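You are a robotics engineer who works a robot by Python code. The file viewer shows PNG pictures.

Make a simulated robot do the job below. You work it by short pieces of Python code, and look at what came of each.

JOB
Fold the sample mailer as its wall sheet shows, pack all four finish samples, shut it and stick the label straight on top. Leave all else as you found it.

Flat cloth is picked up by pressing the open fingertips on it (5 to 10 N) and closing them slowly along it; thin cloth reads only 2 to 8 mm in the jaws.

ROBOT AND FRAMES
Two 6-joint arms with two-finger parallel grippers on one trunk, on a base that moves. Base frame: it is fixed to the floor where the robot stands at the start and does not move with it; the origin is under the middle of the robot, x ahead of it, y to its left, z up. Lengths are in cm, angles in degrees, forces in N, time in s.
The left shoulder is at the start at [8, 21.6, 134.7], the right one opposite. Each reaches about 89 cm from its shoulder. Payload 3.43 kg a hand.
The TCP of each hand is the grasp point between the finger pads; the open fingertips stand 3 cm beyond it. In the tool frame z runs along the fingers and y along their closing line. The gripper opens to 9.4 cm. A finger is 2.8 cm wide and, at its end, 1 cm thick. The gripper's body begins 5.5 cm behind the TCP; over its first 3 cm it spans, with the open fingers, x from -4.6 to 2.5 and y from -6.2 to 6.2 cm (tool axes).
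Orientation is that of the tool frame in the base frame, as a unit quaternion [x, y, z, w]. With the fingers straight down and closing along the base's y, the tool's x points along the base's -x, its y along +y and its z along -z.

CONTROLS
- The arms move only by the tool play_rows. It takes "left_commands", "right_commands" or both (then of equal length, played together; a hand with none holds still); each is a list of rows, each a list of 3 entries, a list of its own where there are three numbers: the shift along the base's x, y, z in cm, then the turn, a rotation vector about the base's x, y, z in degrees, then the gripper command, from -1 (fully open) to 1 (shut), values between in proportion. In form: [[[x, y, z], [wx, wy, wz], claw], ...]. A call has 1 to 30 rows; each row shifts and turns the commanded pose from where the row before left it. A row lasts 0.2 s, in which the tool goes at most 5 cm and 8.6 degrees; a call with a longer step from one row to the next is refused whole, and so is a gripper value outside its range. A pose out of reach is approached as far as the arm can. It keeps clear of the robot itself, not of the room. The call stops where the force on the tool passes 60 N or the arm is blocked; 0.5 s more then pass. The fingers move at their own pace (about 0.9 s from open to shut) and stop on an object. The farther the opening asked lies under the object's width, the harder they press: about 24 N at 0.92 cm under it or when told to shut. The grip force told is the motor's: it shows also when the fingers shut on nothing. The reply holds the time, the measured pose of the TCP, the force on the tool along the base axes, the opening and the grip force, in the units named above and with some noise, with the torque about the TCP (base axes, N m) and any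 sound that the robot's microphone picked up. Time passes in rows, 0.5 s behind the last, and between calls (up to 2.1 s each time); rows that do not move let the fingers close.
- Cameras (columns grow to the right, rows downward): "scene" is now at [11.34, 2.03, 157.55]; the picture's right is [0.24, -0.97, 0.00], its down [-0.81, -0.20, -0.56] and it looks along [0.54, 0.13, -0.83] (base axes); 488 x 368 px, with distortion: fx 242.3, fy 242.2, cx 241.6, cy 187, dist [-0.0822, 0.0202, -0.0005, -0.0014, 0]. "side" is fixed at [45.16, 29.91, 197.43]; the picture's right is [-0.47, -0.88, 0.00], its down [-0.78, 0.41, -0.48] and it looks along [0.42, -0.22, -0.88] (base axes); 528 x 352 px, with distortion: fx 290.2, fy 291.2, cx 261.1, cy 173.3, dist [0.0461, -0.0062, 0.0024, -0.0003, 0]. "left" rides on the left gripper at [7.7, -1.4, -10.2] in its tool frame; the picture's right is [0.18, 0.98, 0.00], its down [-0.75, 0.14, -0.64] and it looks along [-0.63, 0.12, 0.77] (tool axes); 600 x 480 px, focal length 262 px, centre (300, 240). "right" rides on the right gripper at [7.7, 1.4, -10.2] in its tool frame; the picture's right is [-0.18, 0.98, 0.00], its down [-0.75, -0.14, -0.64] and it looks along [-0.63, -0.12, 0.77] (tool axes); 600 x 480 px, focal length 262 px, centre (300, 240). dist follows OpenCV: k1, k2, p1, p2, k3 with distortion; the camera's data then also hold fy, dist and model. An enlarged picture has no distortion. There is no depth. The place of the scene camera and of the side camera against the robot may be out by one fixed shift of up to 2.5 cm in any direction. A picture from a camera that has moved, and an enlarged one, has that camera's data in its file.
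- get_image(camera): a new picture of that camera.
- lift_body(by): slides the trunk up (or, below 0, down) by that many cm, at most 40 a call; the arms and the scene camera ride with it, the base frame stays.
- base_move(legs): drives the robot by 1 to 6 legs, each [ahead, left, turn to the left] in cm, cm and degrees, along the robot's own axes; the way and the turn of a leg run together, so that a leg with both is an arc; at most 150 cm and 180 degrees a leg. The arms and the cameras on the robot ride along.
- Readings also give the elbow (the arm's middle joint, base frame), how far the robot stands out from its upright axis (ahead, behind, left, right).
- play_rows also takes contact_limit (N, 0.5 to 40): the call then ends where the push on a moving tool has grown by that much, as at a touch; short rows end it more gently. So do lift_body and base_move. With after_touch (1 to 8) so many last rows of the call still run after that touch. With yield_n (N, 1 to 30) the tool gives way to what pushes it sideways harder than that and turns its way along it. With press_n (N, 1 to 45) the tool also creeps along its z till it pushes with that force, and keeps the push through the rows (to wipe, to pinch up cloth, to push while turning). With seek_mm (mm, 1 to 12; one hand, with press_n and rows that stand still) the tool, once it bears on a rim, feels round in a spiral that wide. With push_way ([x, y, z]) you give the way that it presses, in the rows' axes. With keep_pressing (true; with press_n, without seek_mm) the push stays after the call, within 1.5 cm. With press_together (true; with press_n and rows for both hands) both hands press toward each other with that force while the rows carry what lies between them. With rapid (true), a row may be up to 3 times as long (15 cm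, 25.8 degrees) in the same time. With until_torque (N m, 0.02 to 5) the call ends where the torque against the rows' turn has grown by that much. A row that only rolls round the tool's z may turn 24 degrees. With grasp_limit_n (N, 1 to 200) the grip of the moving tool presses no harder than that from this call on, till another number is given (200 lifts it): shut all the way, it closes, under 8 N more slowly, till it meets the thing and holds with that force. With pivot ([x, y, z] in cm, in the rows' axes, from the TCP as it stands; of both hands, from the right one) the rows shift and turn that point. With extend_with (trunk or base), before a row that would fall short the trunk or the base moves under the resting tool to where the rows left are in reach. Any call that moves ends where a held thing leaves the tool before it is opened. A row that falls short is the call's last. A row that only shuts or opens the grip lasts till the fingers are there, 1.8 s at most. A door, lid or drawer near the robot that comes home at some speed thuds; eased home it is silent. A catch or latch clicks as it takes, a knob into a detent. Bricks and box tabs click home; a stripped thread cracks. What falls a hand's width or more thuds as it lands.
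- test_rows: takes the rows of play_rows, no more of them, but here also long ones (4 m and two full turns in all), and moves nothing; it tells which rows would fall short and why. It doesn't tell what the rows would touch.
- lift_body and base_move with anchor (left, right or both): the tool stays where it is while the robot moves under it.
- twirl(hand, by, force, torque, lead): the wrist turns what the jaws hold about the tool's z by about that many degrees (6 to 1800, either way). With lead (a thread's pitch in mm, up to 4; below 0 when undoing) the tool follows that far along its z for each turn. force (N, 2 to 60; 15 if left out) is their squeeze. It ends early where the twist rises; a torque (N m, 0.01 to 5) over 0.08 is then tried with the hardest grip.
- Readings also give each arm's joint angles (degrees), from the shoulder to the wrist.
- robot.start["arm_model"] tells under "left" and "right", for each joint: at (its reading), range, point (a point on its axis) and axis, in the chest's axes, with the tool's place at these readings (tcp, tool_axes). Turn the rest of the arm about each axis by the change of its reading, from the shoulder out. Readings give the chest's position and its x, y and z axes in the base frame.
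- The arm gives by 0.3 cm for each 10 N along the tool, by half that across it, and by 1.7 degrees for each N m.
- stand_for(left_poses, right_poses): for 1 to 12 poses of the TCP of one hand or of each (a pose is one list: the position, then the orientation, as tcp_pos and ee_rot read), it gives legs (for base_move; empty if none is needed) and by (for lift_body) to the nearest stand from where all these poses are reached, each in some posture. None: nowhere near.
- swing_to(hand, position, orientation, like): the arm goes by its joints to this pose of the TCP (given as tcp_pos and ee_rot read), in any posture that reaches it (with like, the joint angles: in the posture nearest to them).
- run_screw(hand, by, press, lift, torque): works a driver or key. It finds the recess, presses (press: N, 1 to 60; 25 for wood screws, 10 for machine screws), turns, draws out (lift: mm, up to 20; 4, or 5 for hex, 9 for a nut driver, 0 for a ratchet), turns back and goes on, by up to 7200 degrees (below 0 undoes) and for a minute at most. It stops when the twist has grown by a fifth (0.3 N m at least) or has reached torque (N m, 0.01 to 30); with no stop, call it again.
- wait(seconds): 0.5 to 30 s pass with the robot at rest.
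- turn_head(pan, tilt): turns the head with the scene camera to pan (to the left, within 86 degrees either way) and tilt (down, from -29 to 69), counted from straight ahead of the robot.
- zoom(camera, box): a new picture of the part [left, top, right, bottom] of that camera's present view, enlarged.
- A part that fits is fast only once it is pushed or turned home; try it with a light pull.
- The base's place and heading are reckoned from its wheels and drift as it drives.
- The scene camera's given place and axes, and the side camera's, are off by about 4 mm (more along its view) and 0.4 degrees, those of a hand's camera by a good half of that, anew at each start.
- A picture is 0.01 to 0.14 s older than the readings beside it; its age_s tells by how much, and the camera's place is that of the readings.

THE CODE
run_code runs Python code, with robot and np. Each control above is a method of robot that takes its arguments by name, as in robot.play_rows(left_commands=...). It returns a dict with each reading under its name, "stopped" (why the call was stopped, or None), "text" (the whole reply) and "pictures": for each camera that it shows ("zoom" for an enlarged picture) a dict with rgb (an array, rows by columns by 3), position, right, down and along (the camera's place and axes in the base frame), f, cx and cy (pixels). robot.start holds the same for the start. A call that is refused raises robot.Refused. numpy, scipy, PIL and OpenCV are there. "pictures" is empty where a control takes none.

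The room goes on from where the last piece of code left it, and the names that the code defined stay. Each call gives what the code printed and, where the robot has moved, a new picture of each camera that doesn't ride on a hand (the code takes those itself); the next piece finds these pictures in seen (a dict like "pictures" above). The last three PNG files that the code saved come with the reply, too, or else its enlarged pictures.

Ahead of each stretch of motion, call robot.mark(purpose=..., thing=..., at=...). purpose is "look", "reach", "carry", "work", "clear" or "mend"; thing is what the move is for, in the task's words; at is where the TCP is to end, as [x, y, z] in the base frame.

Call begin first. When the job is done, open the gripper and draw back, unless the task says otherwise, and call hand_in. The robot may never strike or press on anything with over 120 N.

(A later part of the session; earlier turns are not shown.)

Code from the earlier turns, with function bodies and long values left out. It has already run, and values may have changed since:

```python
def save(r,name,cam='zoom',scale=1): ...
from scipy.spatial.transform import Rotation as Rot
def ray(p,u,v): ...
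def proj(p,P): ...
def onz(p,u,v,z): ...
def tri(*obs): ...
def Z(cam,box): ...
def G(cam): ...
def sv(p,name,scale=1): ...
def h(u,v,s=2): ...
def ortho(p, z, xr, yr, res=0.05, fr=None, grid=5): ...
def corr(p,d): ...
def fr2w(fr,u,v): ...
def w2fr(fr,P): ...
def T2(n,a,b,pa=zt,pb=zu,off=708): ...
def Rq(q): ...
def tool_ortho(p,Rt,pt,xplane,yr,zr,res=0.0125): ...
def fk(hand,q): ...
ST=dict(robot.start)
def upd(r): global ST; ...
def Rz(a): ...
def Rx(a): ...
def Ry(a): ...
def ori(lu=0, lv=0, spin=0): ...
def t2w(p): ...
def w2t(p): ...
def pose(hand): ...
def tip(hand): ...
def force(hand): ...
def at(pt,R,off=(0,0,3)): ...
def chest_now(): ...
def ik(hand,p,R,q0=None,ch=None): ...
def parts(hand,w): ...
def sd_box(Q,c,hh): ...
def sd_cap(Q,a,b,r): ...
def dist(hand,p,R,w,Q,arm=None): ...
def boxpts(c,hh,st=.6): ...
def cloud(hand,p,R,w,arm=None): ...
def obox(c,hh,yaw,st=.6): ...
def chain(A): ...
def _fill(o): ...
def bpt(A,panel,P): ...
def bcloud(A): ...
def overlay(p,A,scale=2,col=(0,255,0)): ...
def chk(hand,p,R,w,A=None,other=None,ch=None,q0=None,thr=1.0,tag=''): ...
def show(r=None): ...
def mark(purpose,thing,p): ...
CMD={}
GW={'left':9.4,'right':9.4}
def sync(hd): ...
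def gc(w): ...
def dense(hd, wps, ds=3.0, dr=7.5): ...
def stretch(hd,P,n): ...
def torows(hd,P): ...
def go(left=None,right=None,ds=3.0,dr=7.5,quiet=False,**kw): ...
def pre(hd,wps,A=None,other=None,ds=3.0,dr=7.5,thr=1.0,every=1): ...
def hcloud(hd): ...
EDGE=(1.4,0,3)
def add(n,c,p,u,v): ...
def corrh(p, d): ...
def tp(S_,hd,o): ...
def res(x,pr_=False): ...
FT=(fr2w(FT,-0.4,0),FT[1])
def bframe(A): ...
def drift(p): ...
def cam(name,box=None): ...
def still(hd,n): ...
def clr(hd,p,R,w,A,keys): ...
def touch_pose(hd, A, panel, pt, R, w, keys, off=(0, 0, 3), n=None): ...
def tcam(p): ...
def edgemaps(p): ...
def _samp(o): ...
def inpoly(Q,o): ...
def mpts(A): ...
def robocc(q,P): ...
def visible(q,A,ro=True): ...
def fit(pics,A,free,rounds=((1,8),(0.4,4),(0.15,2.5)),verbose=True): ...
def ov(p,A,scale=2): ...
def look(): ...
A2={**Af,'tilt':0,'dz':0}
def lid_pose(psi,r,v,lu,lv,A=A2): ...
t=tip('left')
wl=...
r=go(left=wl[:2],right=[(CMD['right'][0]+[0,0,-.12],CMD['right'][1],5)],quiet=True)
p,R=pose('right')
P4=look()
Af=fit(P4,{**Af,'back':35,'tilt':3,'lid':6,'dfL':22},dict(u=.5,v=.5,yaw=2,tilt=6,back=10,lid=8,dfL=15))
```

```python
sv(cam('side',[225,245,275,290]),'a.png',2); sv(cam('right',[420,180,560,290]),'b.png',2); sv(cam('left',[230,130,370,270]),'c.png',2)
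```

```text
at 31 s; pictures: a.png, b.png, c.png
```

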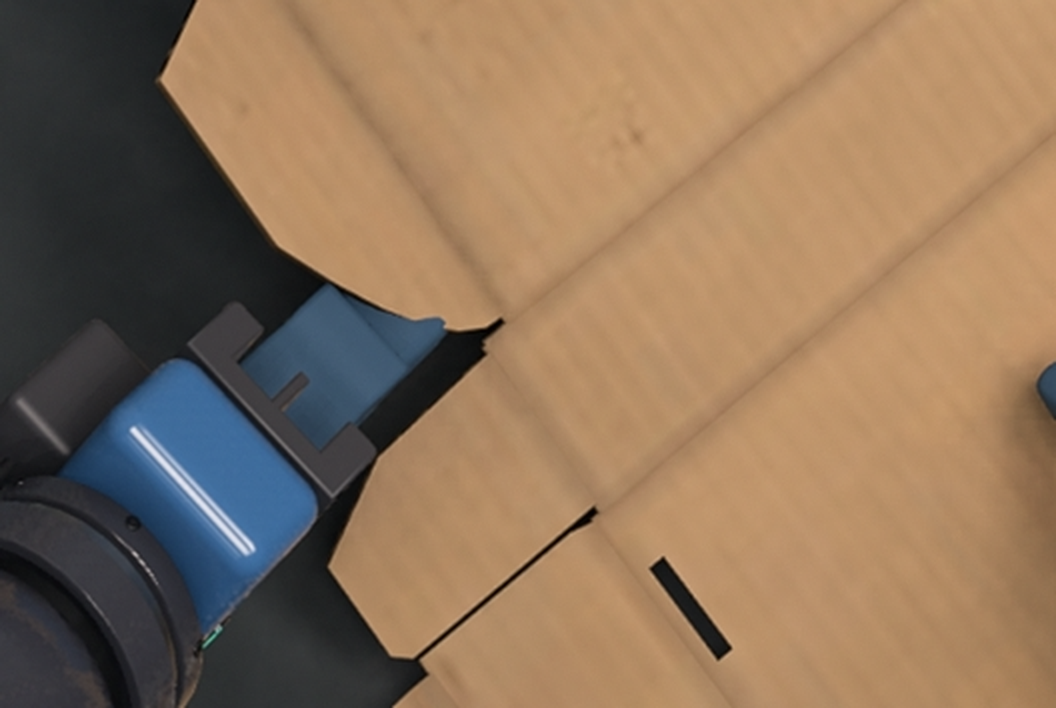

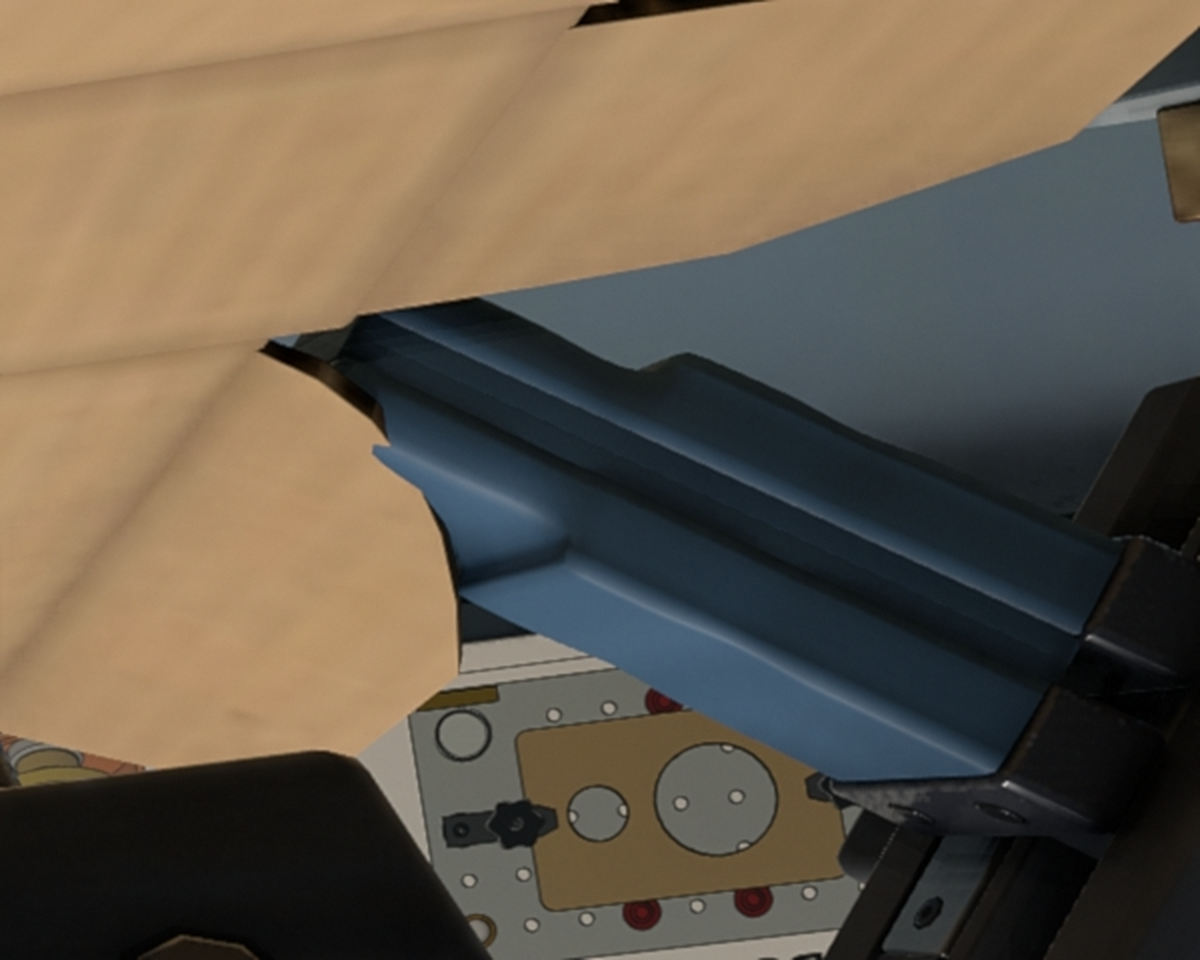

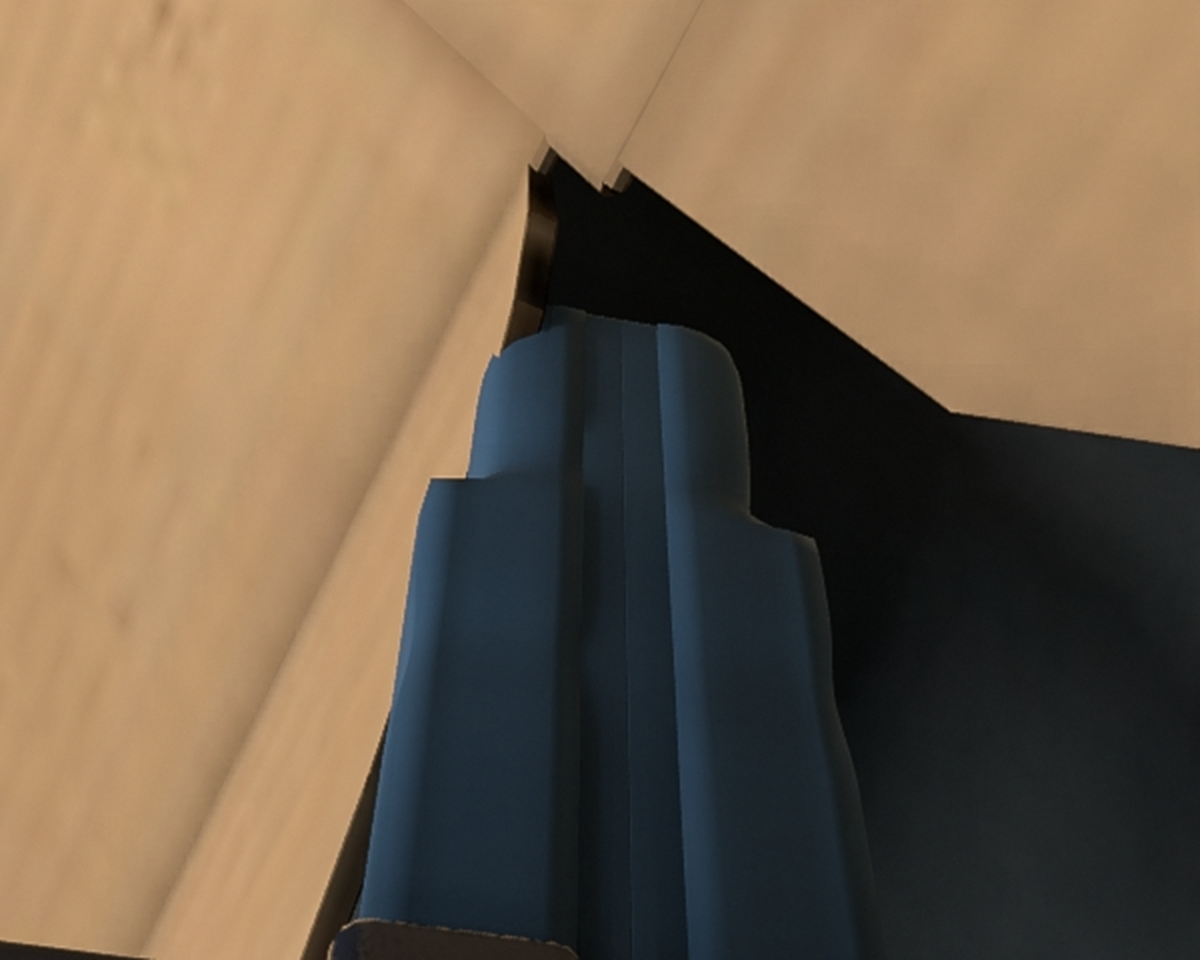

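```python
CN=np.array([1.4,0,3.])
A2={**Af,'tilt':2,'dz':0}
def inbase(P,A):
    R,t=bframe(A); return np.linalg.solve(R,P-t)
p,R=pose('left'); c_=inbase(p+R@CN,{**Af}); print('corner local',c_,np.hypot(c_[0]-6.75,c_[2]),np.degrees(np.arctan2(c_[2],c_[0]-6.75)))
def lid_pose(psi,r,v,lu,lv,A=None):
    t=bpt(A or A2,'base',[6.75+r*np.cos(np.radians(psi)),v,r*np.sin(np.radians(psi))]); R=ori(lu,lv); return (at(t,R,CN),R,0)
pl_=((30,6.3,11.2,-6,52,5),(40,6.4,11.15,-2,51,4),(50,6.6,11.0,2,50,3),(62,6.8,10.9,6,49,2))
wl=[(*lid_pose(*a[:5],A={**A2,'tilt':a[5]}),1.0) for a in pl_]
for w_,a in zip(wl,pl_): chk('left',w_[0],w_[1],0,{**A2,'tilt':a[5],'back':a[0]+4,'lid':0,'dfL':20},hcloud('right'),tag=str(w_[0]),thr=.5)
print(CMD['left'][0])
```

```text
corner local [12.39 11.36  2.02] 5.9950548846438965 19.707997553200705
[17.28 12.73 80.29] left q [  8  33  46  53 -84 -16] err0.0 mg31 dfL:tipb-0.2,finb-0.3
[16.93 12.63 80.89] left q [  7  34  45  51 -87 -14] err0.0 mg28 dfL:tipb-0.2,finb-0.4
[16.5  12.44 81.47] left q [  7  36  44  49 -90 -11] err0.0 mg25 dfL:tipb0.1,finb-0.2,body0.5
[15.7  12.31 82.05] left q [  6  36  45  48 -94  -9] err0.0 mg21 lid:tipb0.5 | dfL:tipb0.4,finb0.4,body0.1
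[17.11 12.62 79.52]
at 31 s; pictures: none, as the robot has not moved
```

```python
pl_=((29,6.3,11.35,-6,52,6),(40,6.7,11.25,-3,51,5),(51,7.1,11.0,0,51,4),(62,7.4,10.7,3,50,3))
wl=[(*lid_pose(*a[:5],A={**A2,'tilt':a[5]}),0.9) for a in pl_]
for w_,a in zip(wl,pl_): chk('left',w_[0],w_[1],0,{**A2,'tilt':a[5],'back':a[0]+4,'lid':0,'dfL':20},hcloud('right'),tag=str(w_[0]),thr=.5)
mark('work','sample mailer',wl[-1][0])
r=go(left=wl+[wl[-1]]*2)
print(ST.get('right_mean force'),ST.get('left_mean force'))
p,R=pose('right'); print('edge',p+R@EDGE)
P4=look(); Af=fit(P4,{**Af,'back':67,'tilt':3,'lid':3,'dfL':18},dict(u=.5,v=.5,yaw=2,tilt=5,back=10,lid=8,dfL=15))
sv(ov(P4[0],Af),'a.png'); sv(ov(P4[2],Af),'b.png'); sv(ov(P4[1],Af),'c.png')
```

```text
[17.27 12.88 80.49] left q [  8  33  46  53 -84 -16] err0.0 mg31 dfL:tipb-0.2,finb-0.3
[17.01 12.73 81.4 ] left q [  7  33  48  51 -87 -13] err0.0 mg28 dfL:tipb-0.1,finb-0.4
[16.49 12.49 82.21] left q [  7  34  48  50 -90 -10] err0.0 mg25 dfL:tipb0.1,finb-0.2
[15.7  12.17 82.87] left q [  6  33  51  49 -94  -7] err0.0 mg21 lid:tipb0.4 | dfL:tipb0.4,finb0.3,body0.3
left tcp [15.63 12.49 82.93] tip [15.51 10.21 80.98] lean [ 3.5 49.5] F [ 1.45  8.19 -8.1 ] T [ 0.28 -0.12 -0.08] w 0.01 g 19.3 q [6.6, 32.8, 0.0, 51.8, 48.6, -93.8, -7.6]
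right tcp [ 2.59 -3.46 77.51] tip [ 4.89 -3.48 75.58] lean [-50.    0.7] F [-2.12 -4.12 36.4 ] T [-0.17 -0.42 -0.46] w 5.0 g 0.6 q [-36.8, -8.4, 0.0, 97.5, -36.2, -51.8, 50.9]
chest [-45.28   0.29 131.16] t 32.7
>> left joints allow a turn about the tool's z of: [160.0, -180.0]
left meas-cmd [-0.07  0.33  0.06] [ 0.51 -0.66 -0.08]
[-1.2, -4.63, 36.28] [-0.73, 8.47, -7.27]
edge [ 3.99 -3.46 74.51]
{'u': 3.82, 'v': -0.28, 'yaw': -3.72, 'back': 45.69, 'tilt': 11.56, 'lid': -2.6, 'dfL': 27.87, 'dz': -0.06} cost 0.42
at 33 s; pictures: scene, side, a.png, b.png, c.png
```

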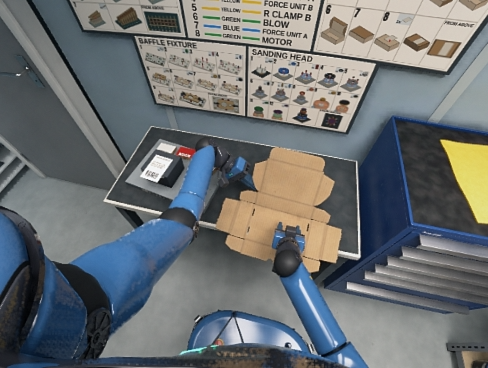

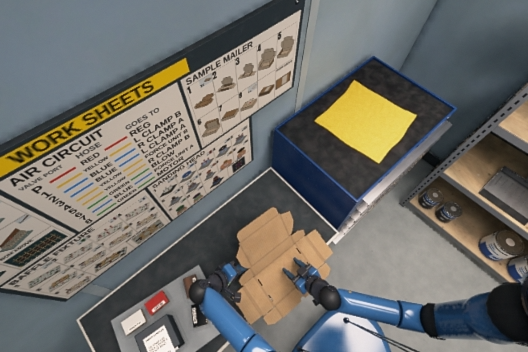

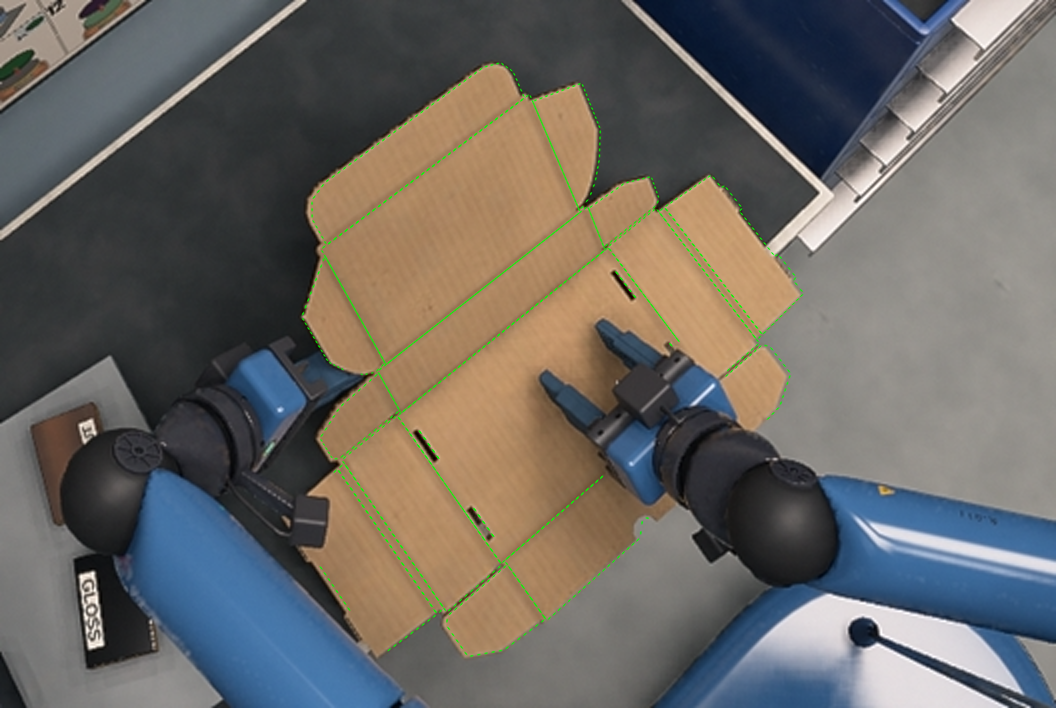

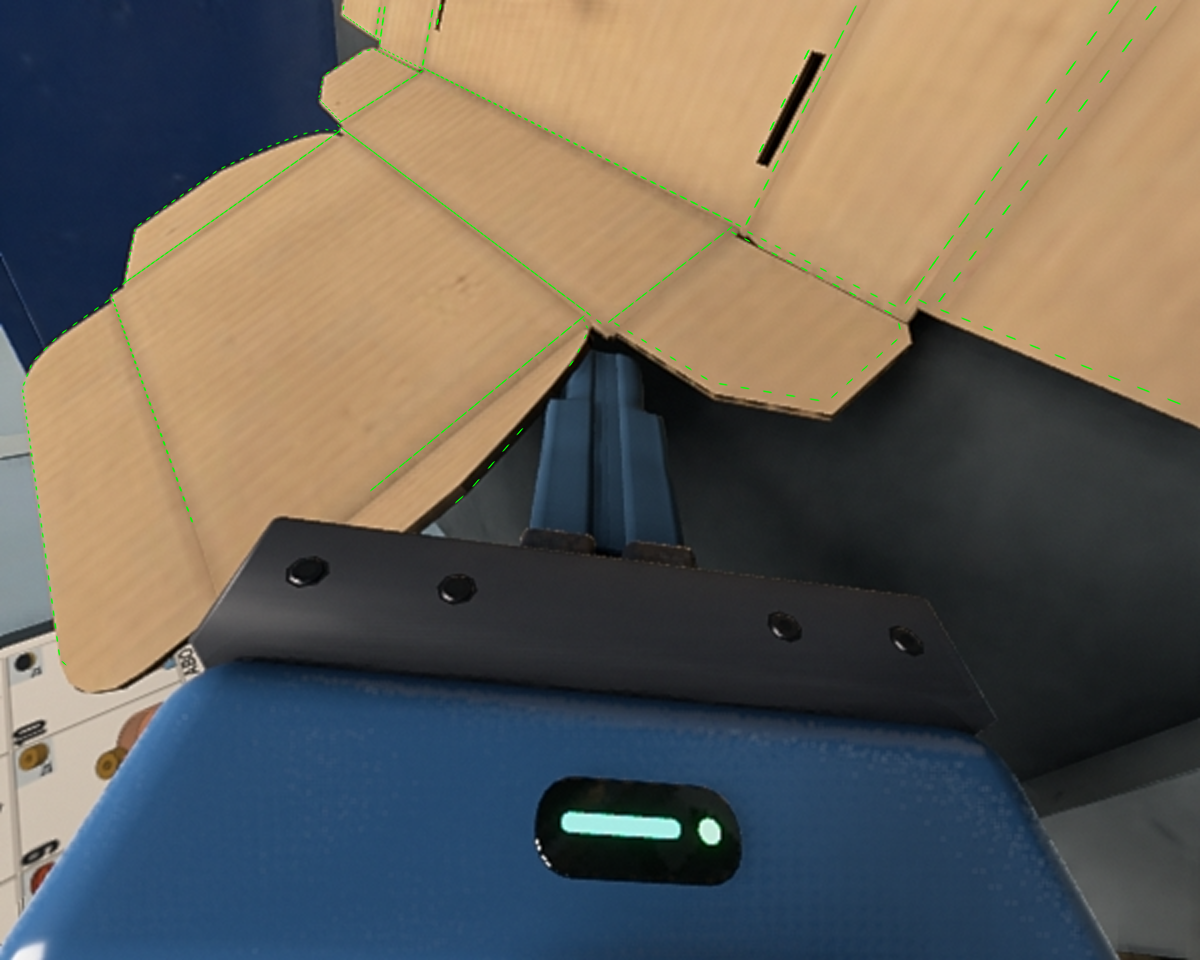

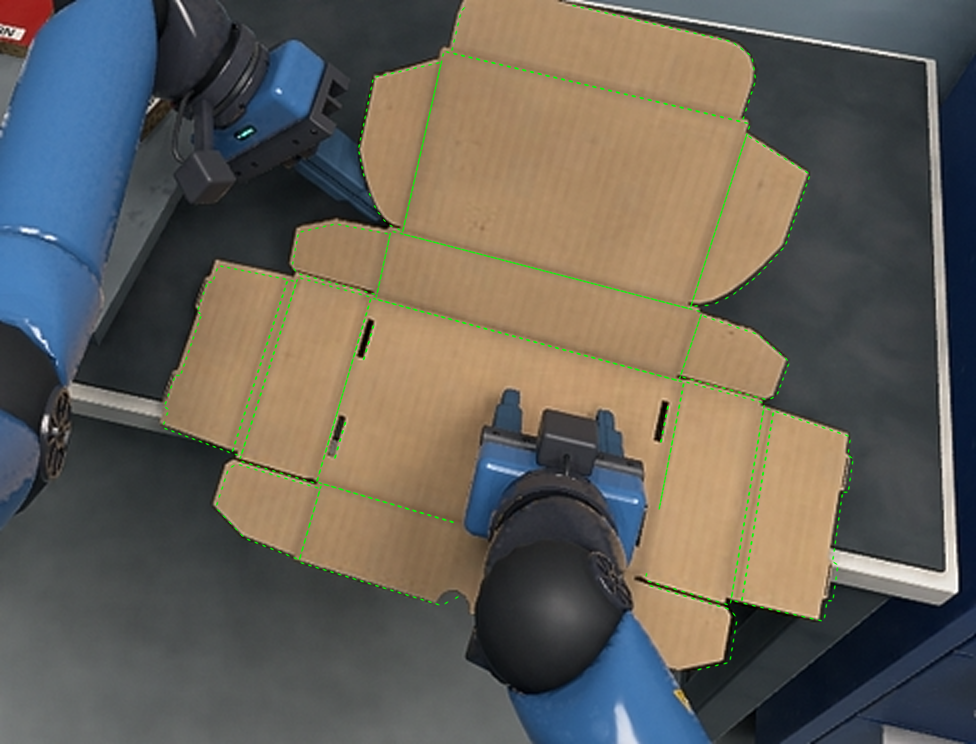

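```python
p,R=pose('left'); c_=inbase(p+R@CN,Af); r_=np.hypot(c_[0]-6.75,c_[2]); ps_=np.degrees(np.arctan2(c_[2],c_[0]-6.75)); print('corner local',c_,r_,ps_)
A2={**Af,'yaw':-3.2}
pl_=((ps_+10,r_,c_[1]+.1,4,50,7),(ps_+21,r_,c_[1]+.2,5,49,3),(ps_+32,r_-.05,c_[1]+.3,6,48,0))
wl=[(*lid_pose(*a[:5],A={**A2,'tilt':a[5]}),0.7) for a in pl_]
for w_,a in zip(wl,pl_): chk('left',w_[0],w_[1],0,{**A2,'tilt':a[5],'back':a[0],'lid':0,'dfL':20},hcloud('right'),tag=str(w_[0]),thr=.5)
mark('work','sample mailer',wl[-1][0])
r=go(left=wl+[wl[-1]]*2)
print(ST.get('right_mean force'),ST.get('left_mean force'))
p,R=pose('right'); print('edge',p+R@EDGE)
P4=look(); Af=fit(P4,{**Af,'back':ps_+32,'tilt':1,'lid':0,'dfL':22},dict(u=.5,v=.5,yaw=2,tilt=4,back=10,lid=8,dfL=15))
sv(ov(P4[0],Af),'a.png'); sv(ov(P4[2],Af),'b.png'); sv(ov(P4[1],Af),'c.png')
```

```text
corner local [10.88 11.36  4.37] 6.013125657409112 46.60688522230772
[15.26 12.75 82.25] left q [  7  34  49  49 -94  -8] err0.0 mg21 ebL:tipa0.4 | dfL:tipb0.1,finb-0.1
[14.71 12.86 81.78] left q [  7  33  49  48 -95  -8] err0.0 mg20 ebL:tipa0.3 | dfL:tipb0.2,finb0.2
[13.97 12.97 81.38] left q [  7  32  51  47 -96  -7] err0.0 mg19 ebL:tipa0.2 | dfL:tipb0.3
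left tcp [13.96 13.01 81.32] tip [13.71 10.77 79.33] lean [ 7.4 48.4] F [ 3.68  2.92 -3.1 ] T [ 0.09 -0.08  0.06] w 0.01 g 18.9 q [7.0, 31.7, 0.0, 51.6, 46.9, -95.5, -7.6]
right tcp [ 2.51 -3.54 76.85] tip [ 4.79 -3.54 74.9 ] lean [-49.4  -0.1] F [-0.53 -0.49 21.9 ] T [-0.18 -0.25 -0.03] w 4.99 g 0.0 q [-36.5, -8.2, 0.0, 96.6, -35.3, -51.0, 49.9]
chest [-45.18   0.22 131.15] t 34.5
>> left joints allow a turn about the tool's z of: [160.0, -180.0]
left meas-cmd [-0.01  0.03 -0.06] [-0.25 -0.52  0.08]
[-0.38, 0.33, 22.05] [2.41, 2.48, -2.17]
edge [ 3.88 -3.54 73.84]
{'u': 3.68, 'v': -0.27, 'yaw': -3.16, 'back': 69.81, 'tilt': 1.02, 'lid': 3.07, 'dfL': 22.97, 'dz': -0.06} cost 0.42
at 35 s; pictures: scene, side, a.png, b.png, c.png
```

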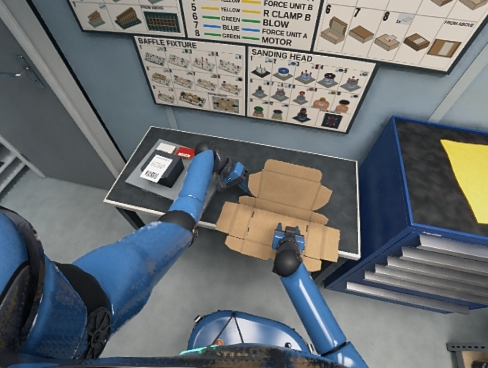

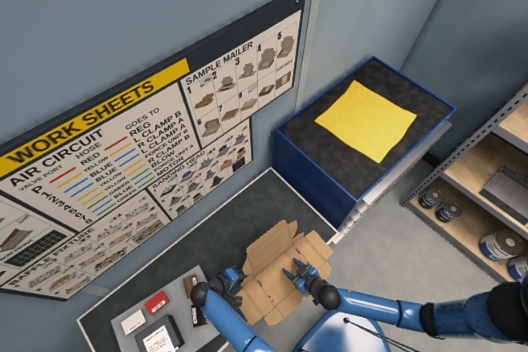

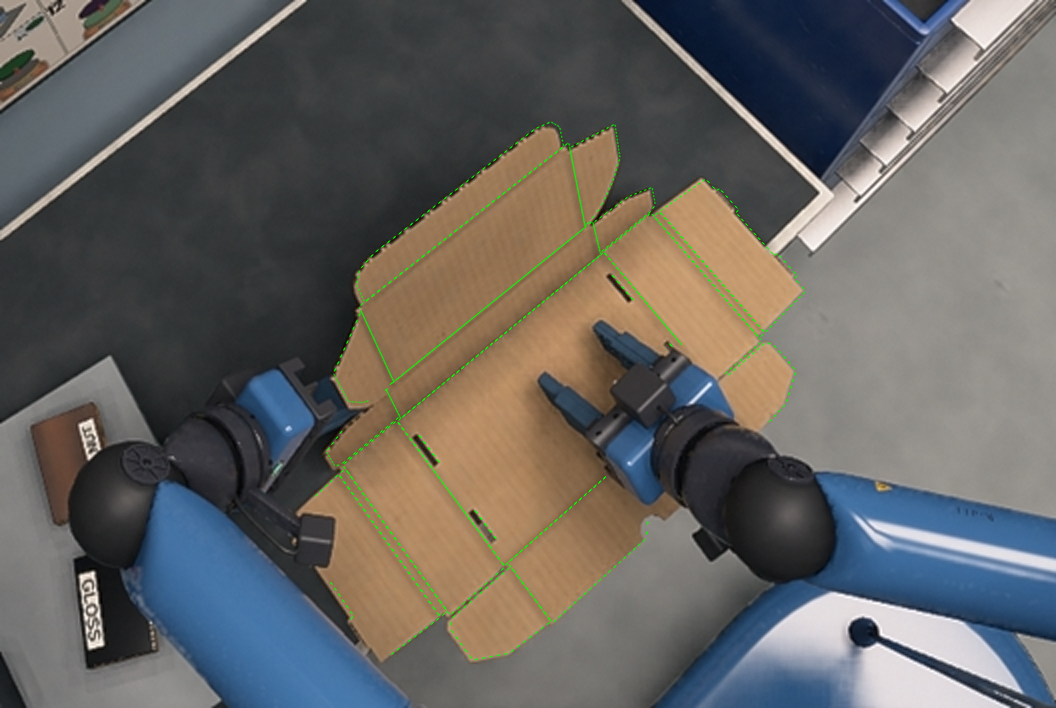

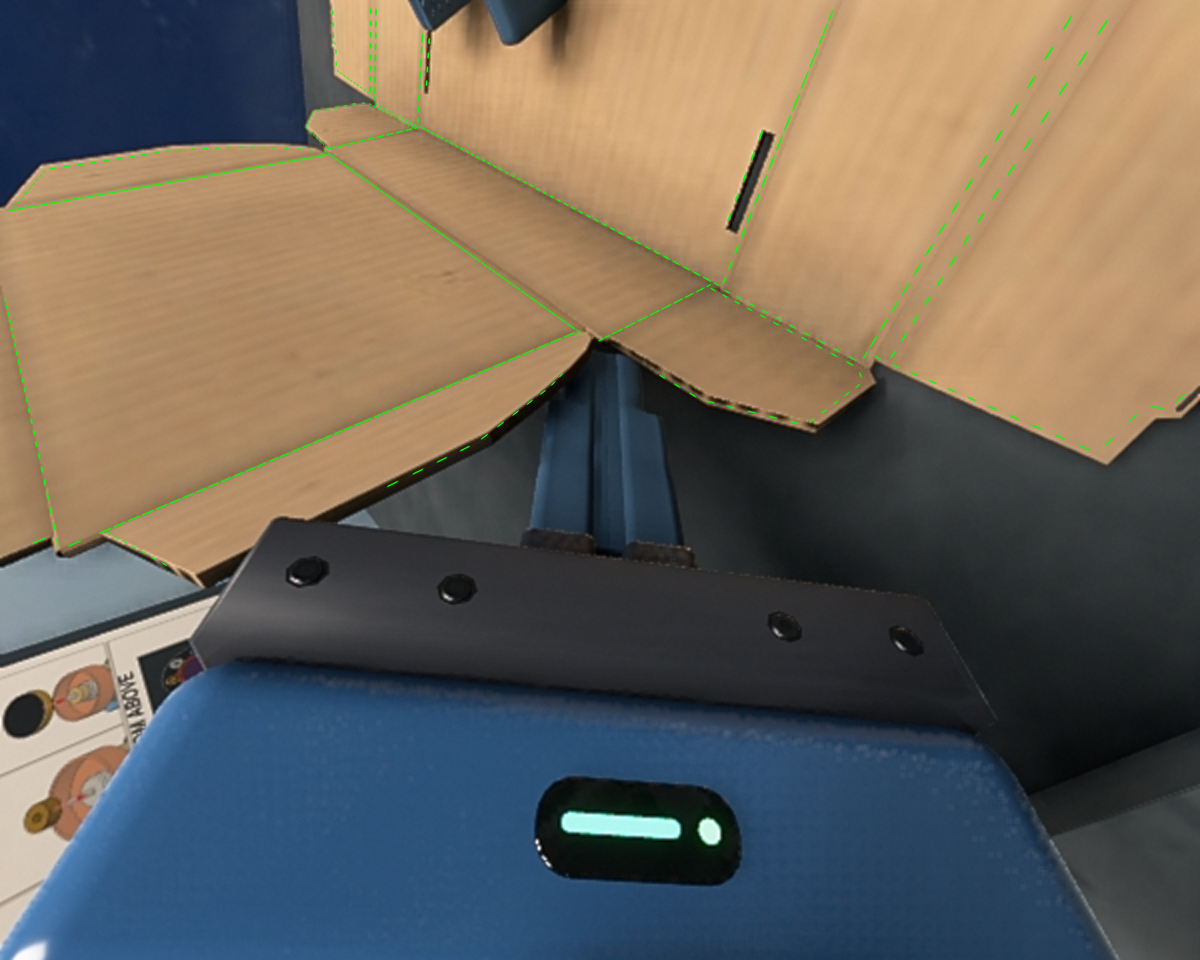

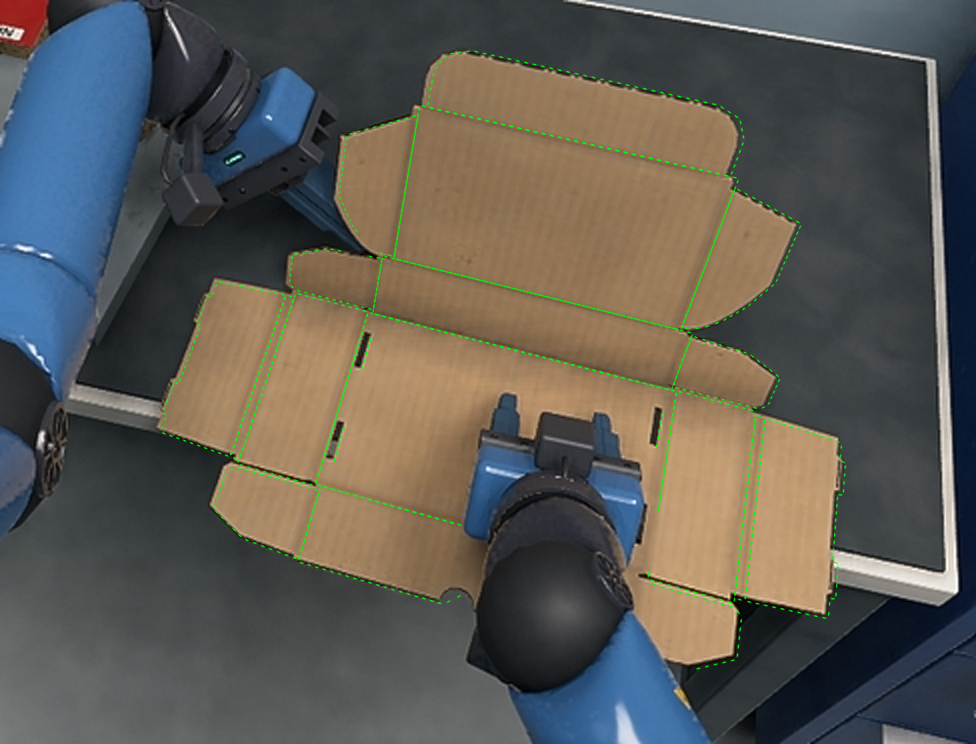

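```python
def swing(hd,A,panel_hinge,axis,angs,off,frac=0.4,start=None):
    # carry tool point off round a crease (point, axis in table frame); the hand turns by frac of it
    p,R=start if start is not None else CMD[hd]; c=p+R@np.array(off,float); out=[]
    for a in angs:
        Q=Rot.from_rotvec(np.radians(a)*axis).as_matrix(); Rn=Rot.from_rotvec(np.radians(a*frac)*axis).as_matrix()@R
        out.append((at(Q@(c-panel_hinge)+panel_hinge,Rn,off),Rn,GW[hd]))
    return out
A2={**Af,'tilt':0,'dz':0}
hp=bpt(A2,'base',[6.75,0,0]); ax=Rz(A2['yaw'])@[0,-1,0]
st0=CMD['left']
wl=swing('left',A2,hp,ax,[7,14,21,28,34],(1.4,-.6,2.8))
for w_,a in zip(wl,[7,14,21,28,34]): chk('left',w_[0],w_[1],0,{**A2,'back':70+a},hcloud('right'),tag=str(w_[0]),thr=.5)
mark('work','sample mailer',wl[-1][0])
r=go(left=wl+[wl[-1]]*2)
print(ST.get('right_mean force'),ST.get('left_mean force'))
P4=look(); Af=fit(P4,{**Af,'back':104,'tilt':0,'lid':2,'dfL':22},dict(u=.3,v=.3,yaw=1.5,tilt=2,back=10,lid=8,dfL=15,ebL=15))
sv(ov(P4[0],Af),'a.png'); sv(ov(P4[2],Af),'b.png'); sv(ov(P4[1],Af),'c.png')
```

```text
[13.13 13.02 81.57] left q [  7  28  58  47 -96  -7] err0.0 mg19 ebL:tipa0.2 | dfL:tipb-0.1,finb0.1
[12.27 13.07 81.66] left q [  8  25  63  48 -96  -8] err0.0 mg19 ebL:tipa0.2 | dfL:tipb-0.1,finb0.3
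[11.42 13.12 81.65] left q [  8  22  67  48 -95  -9] err0.0 mg20 ebL:tipa0.1 | dfL:tipb-0.1,finb0.4
[10.58 13.16 81.55] left q [  8  20  71  48 -95 -11] err0.0 mg20 ebL:tipa0.1 | dfL:tipb-0.1
[ 9.87 13.2  81.38] left q [  9  17  74  49 -94 -12] err0.0 mg21 ebL:tipa0.0 | dfL:tipb-0.1
left tcp [ 9.97 13.23 81.54] tip [10.18 10.96 79.59] lean [-6.2 49.4] F [2.44 3.32 2.3 ] T [-0.03 -0.01  0.02] w 0.01 g 18.8 q [8.7, 17.4, 0.0, 73.9, 49.4, -93.4, -12.5]
right tcp [ 2.49 -3.56 76.85] tip [ 4.77 -3.56 74.9 ] lean [-49.4  -0.1] F [ 0.23 -0.77 21.2 ] T [-0.17 -0.28 -0.01] w 5.0 g 0.1 q [-36.4, -8.2, 0.0, 96.5, -35.3, -51.0, 49.9]
chest [-45.33   0.21 131.19] t 36.0
>> left joints allow a turn about the tool's z of: [160.0, -180.0]
left meas-cmd [0.09 0.03 0.16] [-0.6  -0.27  0.25]
[-0.13, -0.48, 21.86] [1.88, 3.14, 1.45]
{'u': 3.64, 'v': -0.24, 'yaw': -2.82, 'back': 104.09, 'tilt': 1.11, 'lid': 1.97, 'dfL': 26.62, 'dz': -0.06, 'ebL': 0.91} cost 0.46
at 36 s; pictures: scene, side, a.png, b.png, c.png
```

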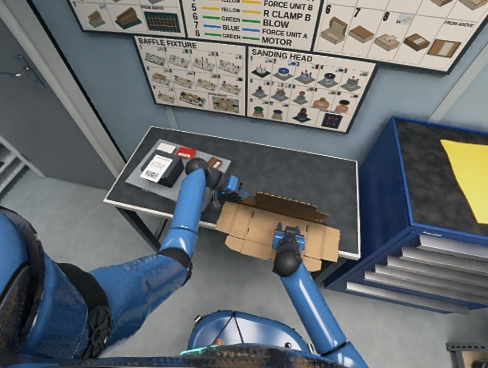

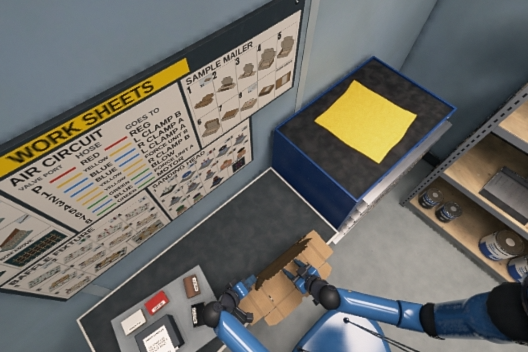

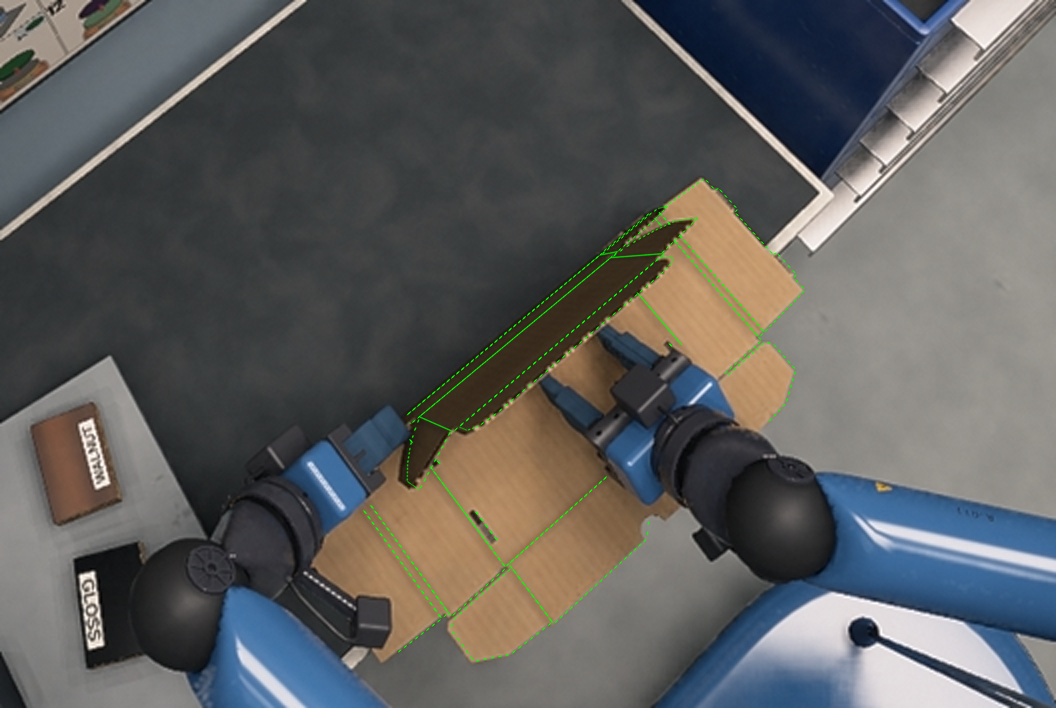

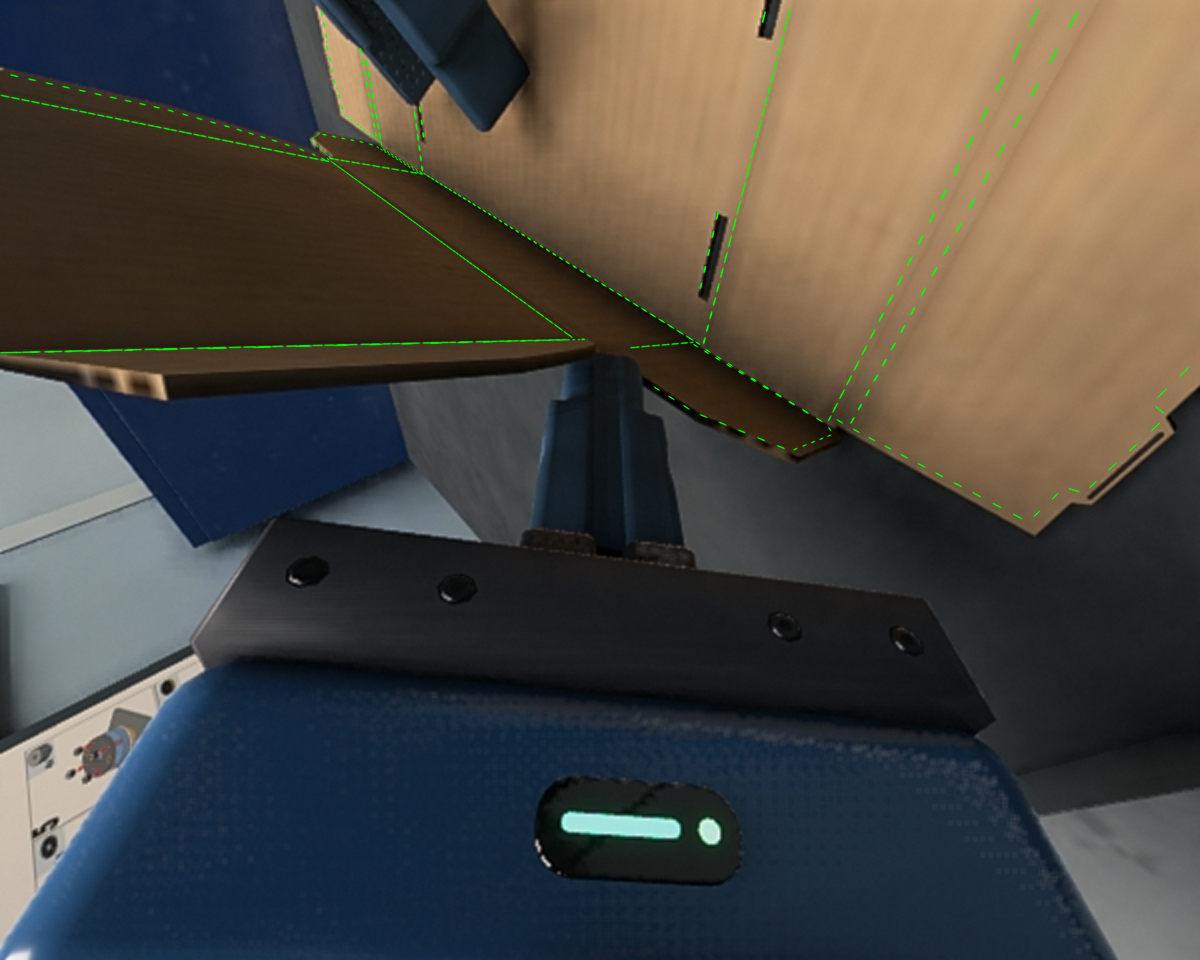

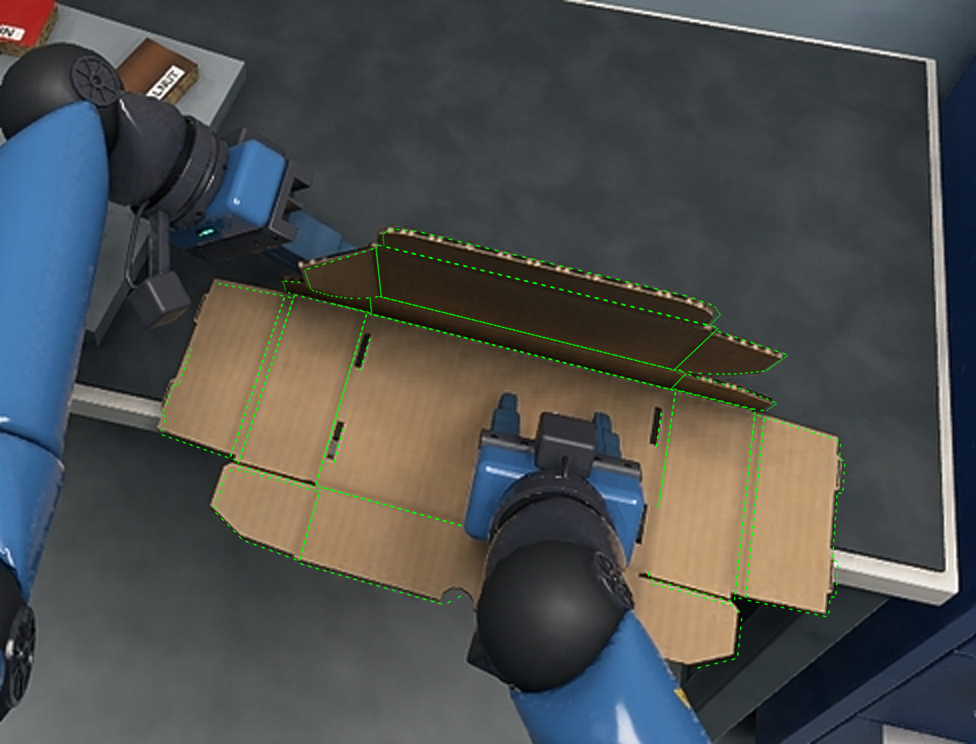

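```python
wl=swing('left',A2,hp,ax,[25,16,7],(1.4,-.6,2.8),start=st0)
mark('clear','sample mailer',wl[-1][0])
r=go(left=wl+[wl[-1]]*2)
print(ST.get('right_mean force'),ST.get('left_mean force'))
P4=look(); Af=fit(P4,{**Af,'back':85,'tilt':0,'lid':0,'dfL':15},dict(u=.3,v=.3,yaw=1.5,tilt=2,back=12,lid=8,dfL=15,ebL=15))
sv(ov(P4[0],Af),'a.png'); sv(ov(P4[2],Af),'b.png'); sv(ov(P4[1],Af),'c.png')
```

```text
left tcp [13.05 13.01 81.55] tip [12.88 10.77 79.56] lean [ 4.8 48.3] F [ 2.8 -1.6  0.3] T [-0.03  0.02  0.05] w 0.01 g 18.9 q [7.4, 28.3, 0.0, 57.5, 47.5, -95.9, -8.0]
right tcp [ 2.5  -3.58 76.85] tip [ 4.78 -3.58 74.9 ] lean [-49.4  -0.1] F [ 0.84  0.93 22.6 ] T [-0.17 -0.31 -0.02] w 5.01 g 0.1 q [-36.5, -8.2, 0.0, 96.5, -35.3, -51.0, 49.8]
chest [-45.32   0.15 131.18] t 37.1
>> left joints allow a turn about the tool's z of: [160.0, -180.0]
left meas-cmd [-0.08 -0.01 -0.02] [-0.16 -0.4   0.  ]
[-0.2, 0.31, 22.37] [1.48, 0.67, 0.51]
{'u': 3.64, 'v': -0.25, 'yaw': -2.9, 'back': 82.74, 'tilt': 0.94, 'lid': -0.15, 'dfL': 14.08, 'dz': -0.06, 'ebL': 1.2} cost 0.41
at 37 s; pictures: scene, side, a.png, b.png, c.png
```

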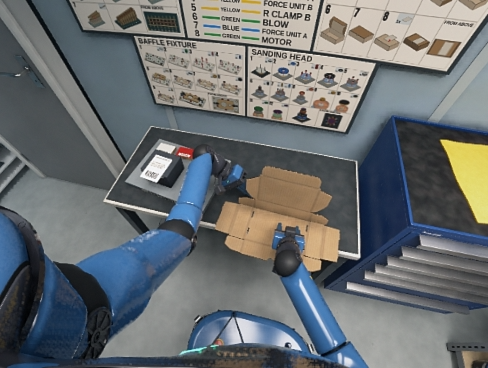

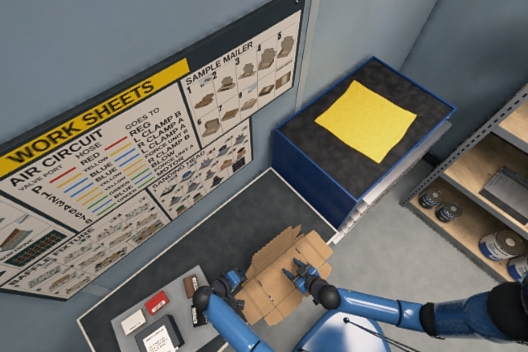

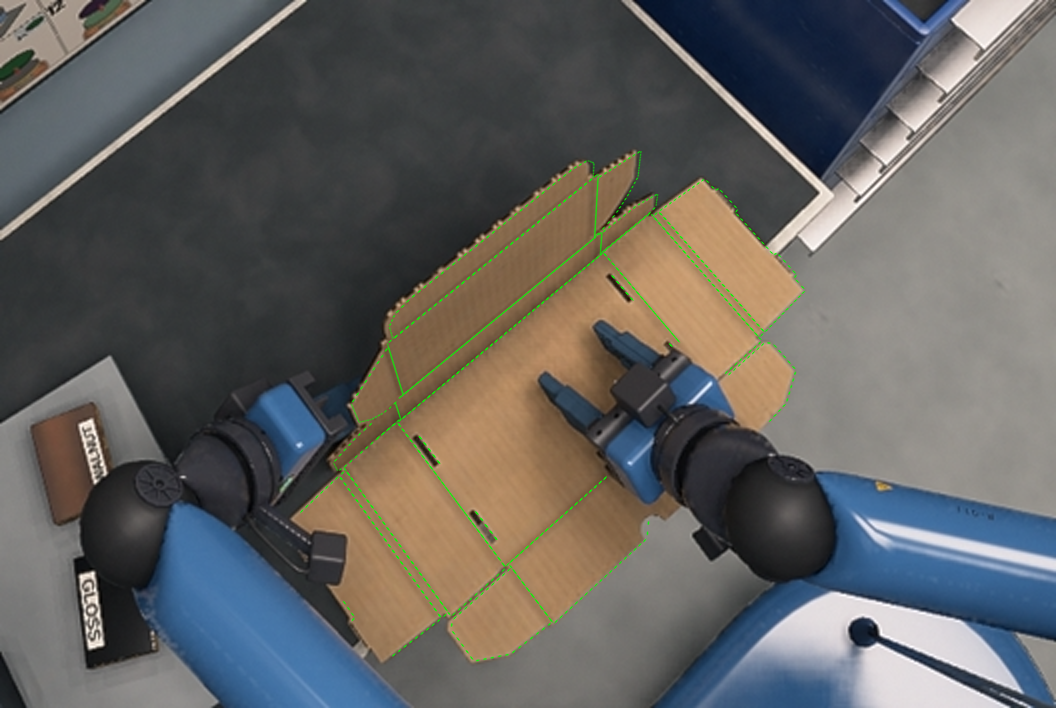

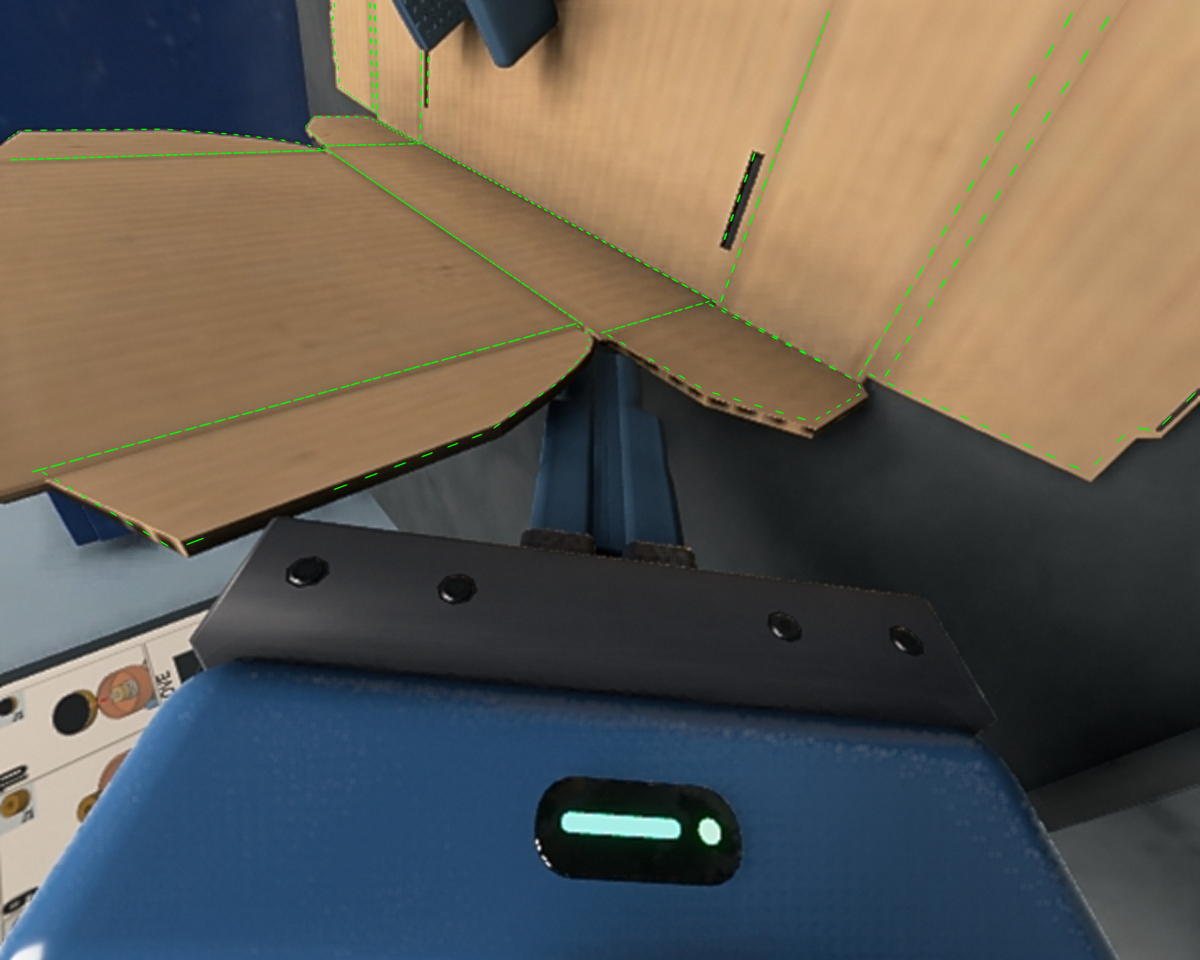

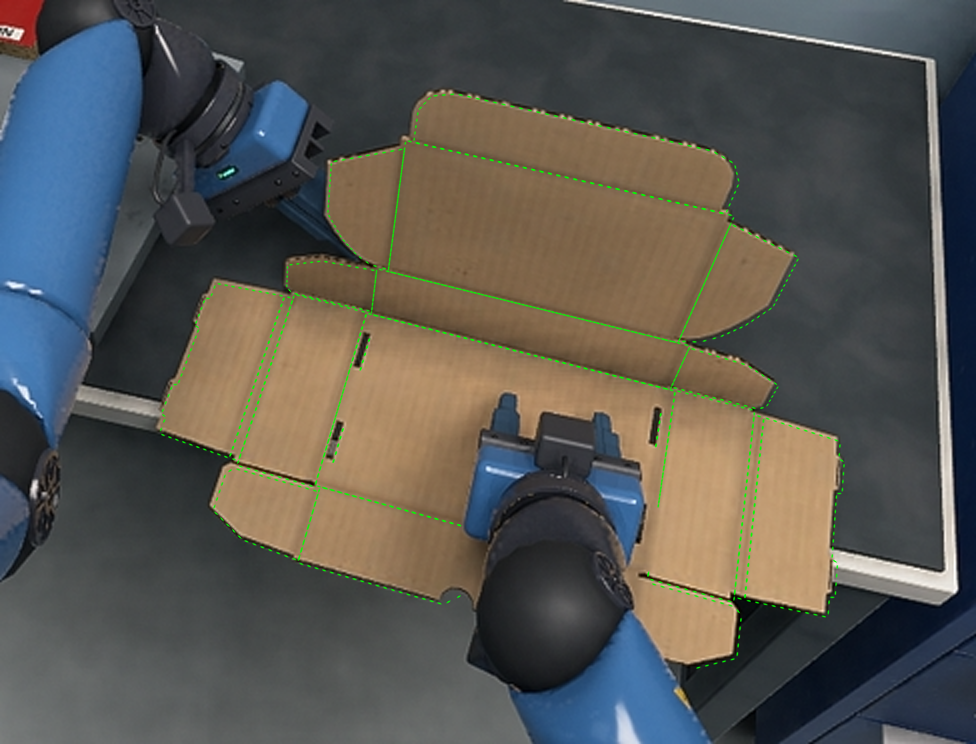

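```python
def mf(hd): return Rz(-FT[1])@np.array(ST[hd+'_mean force'])
r=upd(robot.wait(seconds=2)); print(mf('left'),mf('right')); show(r)
```

```text
[ 1.48 -0.69  0.38] [ 0.09 -0.11 22.1 ]
left tcp [13.06 13.05 81.53] tip [12.9  10.81 79.54] lean [ 4.5 48.3] F [ 2.57 -0.41 -0.4 ] T [0.   0.02 0.06] w 0.01 g 18.5 q [7.4, 28.2, 0.0, 57.5, 47.5, -95.8, -8.0]
right tcp [ 2.49 -3.59 76.85] tip [ 4.76 -3.59 74.9 ] lean [-49.4  -0.1] F [-0.87 -0.2  21.3 ] T [-0.17 -0.29  0.01] w 5.01 g 0.1 q [-36.5, -8.2, 0.0, 96.5, -35.3, -51.0, 49.8]
chest [-45.31   0.15 131.18] t 39.1
at 39 s; pictures: scene, side
```

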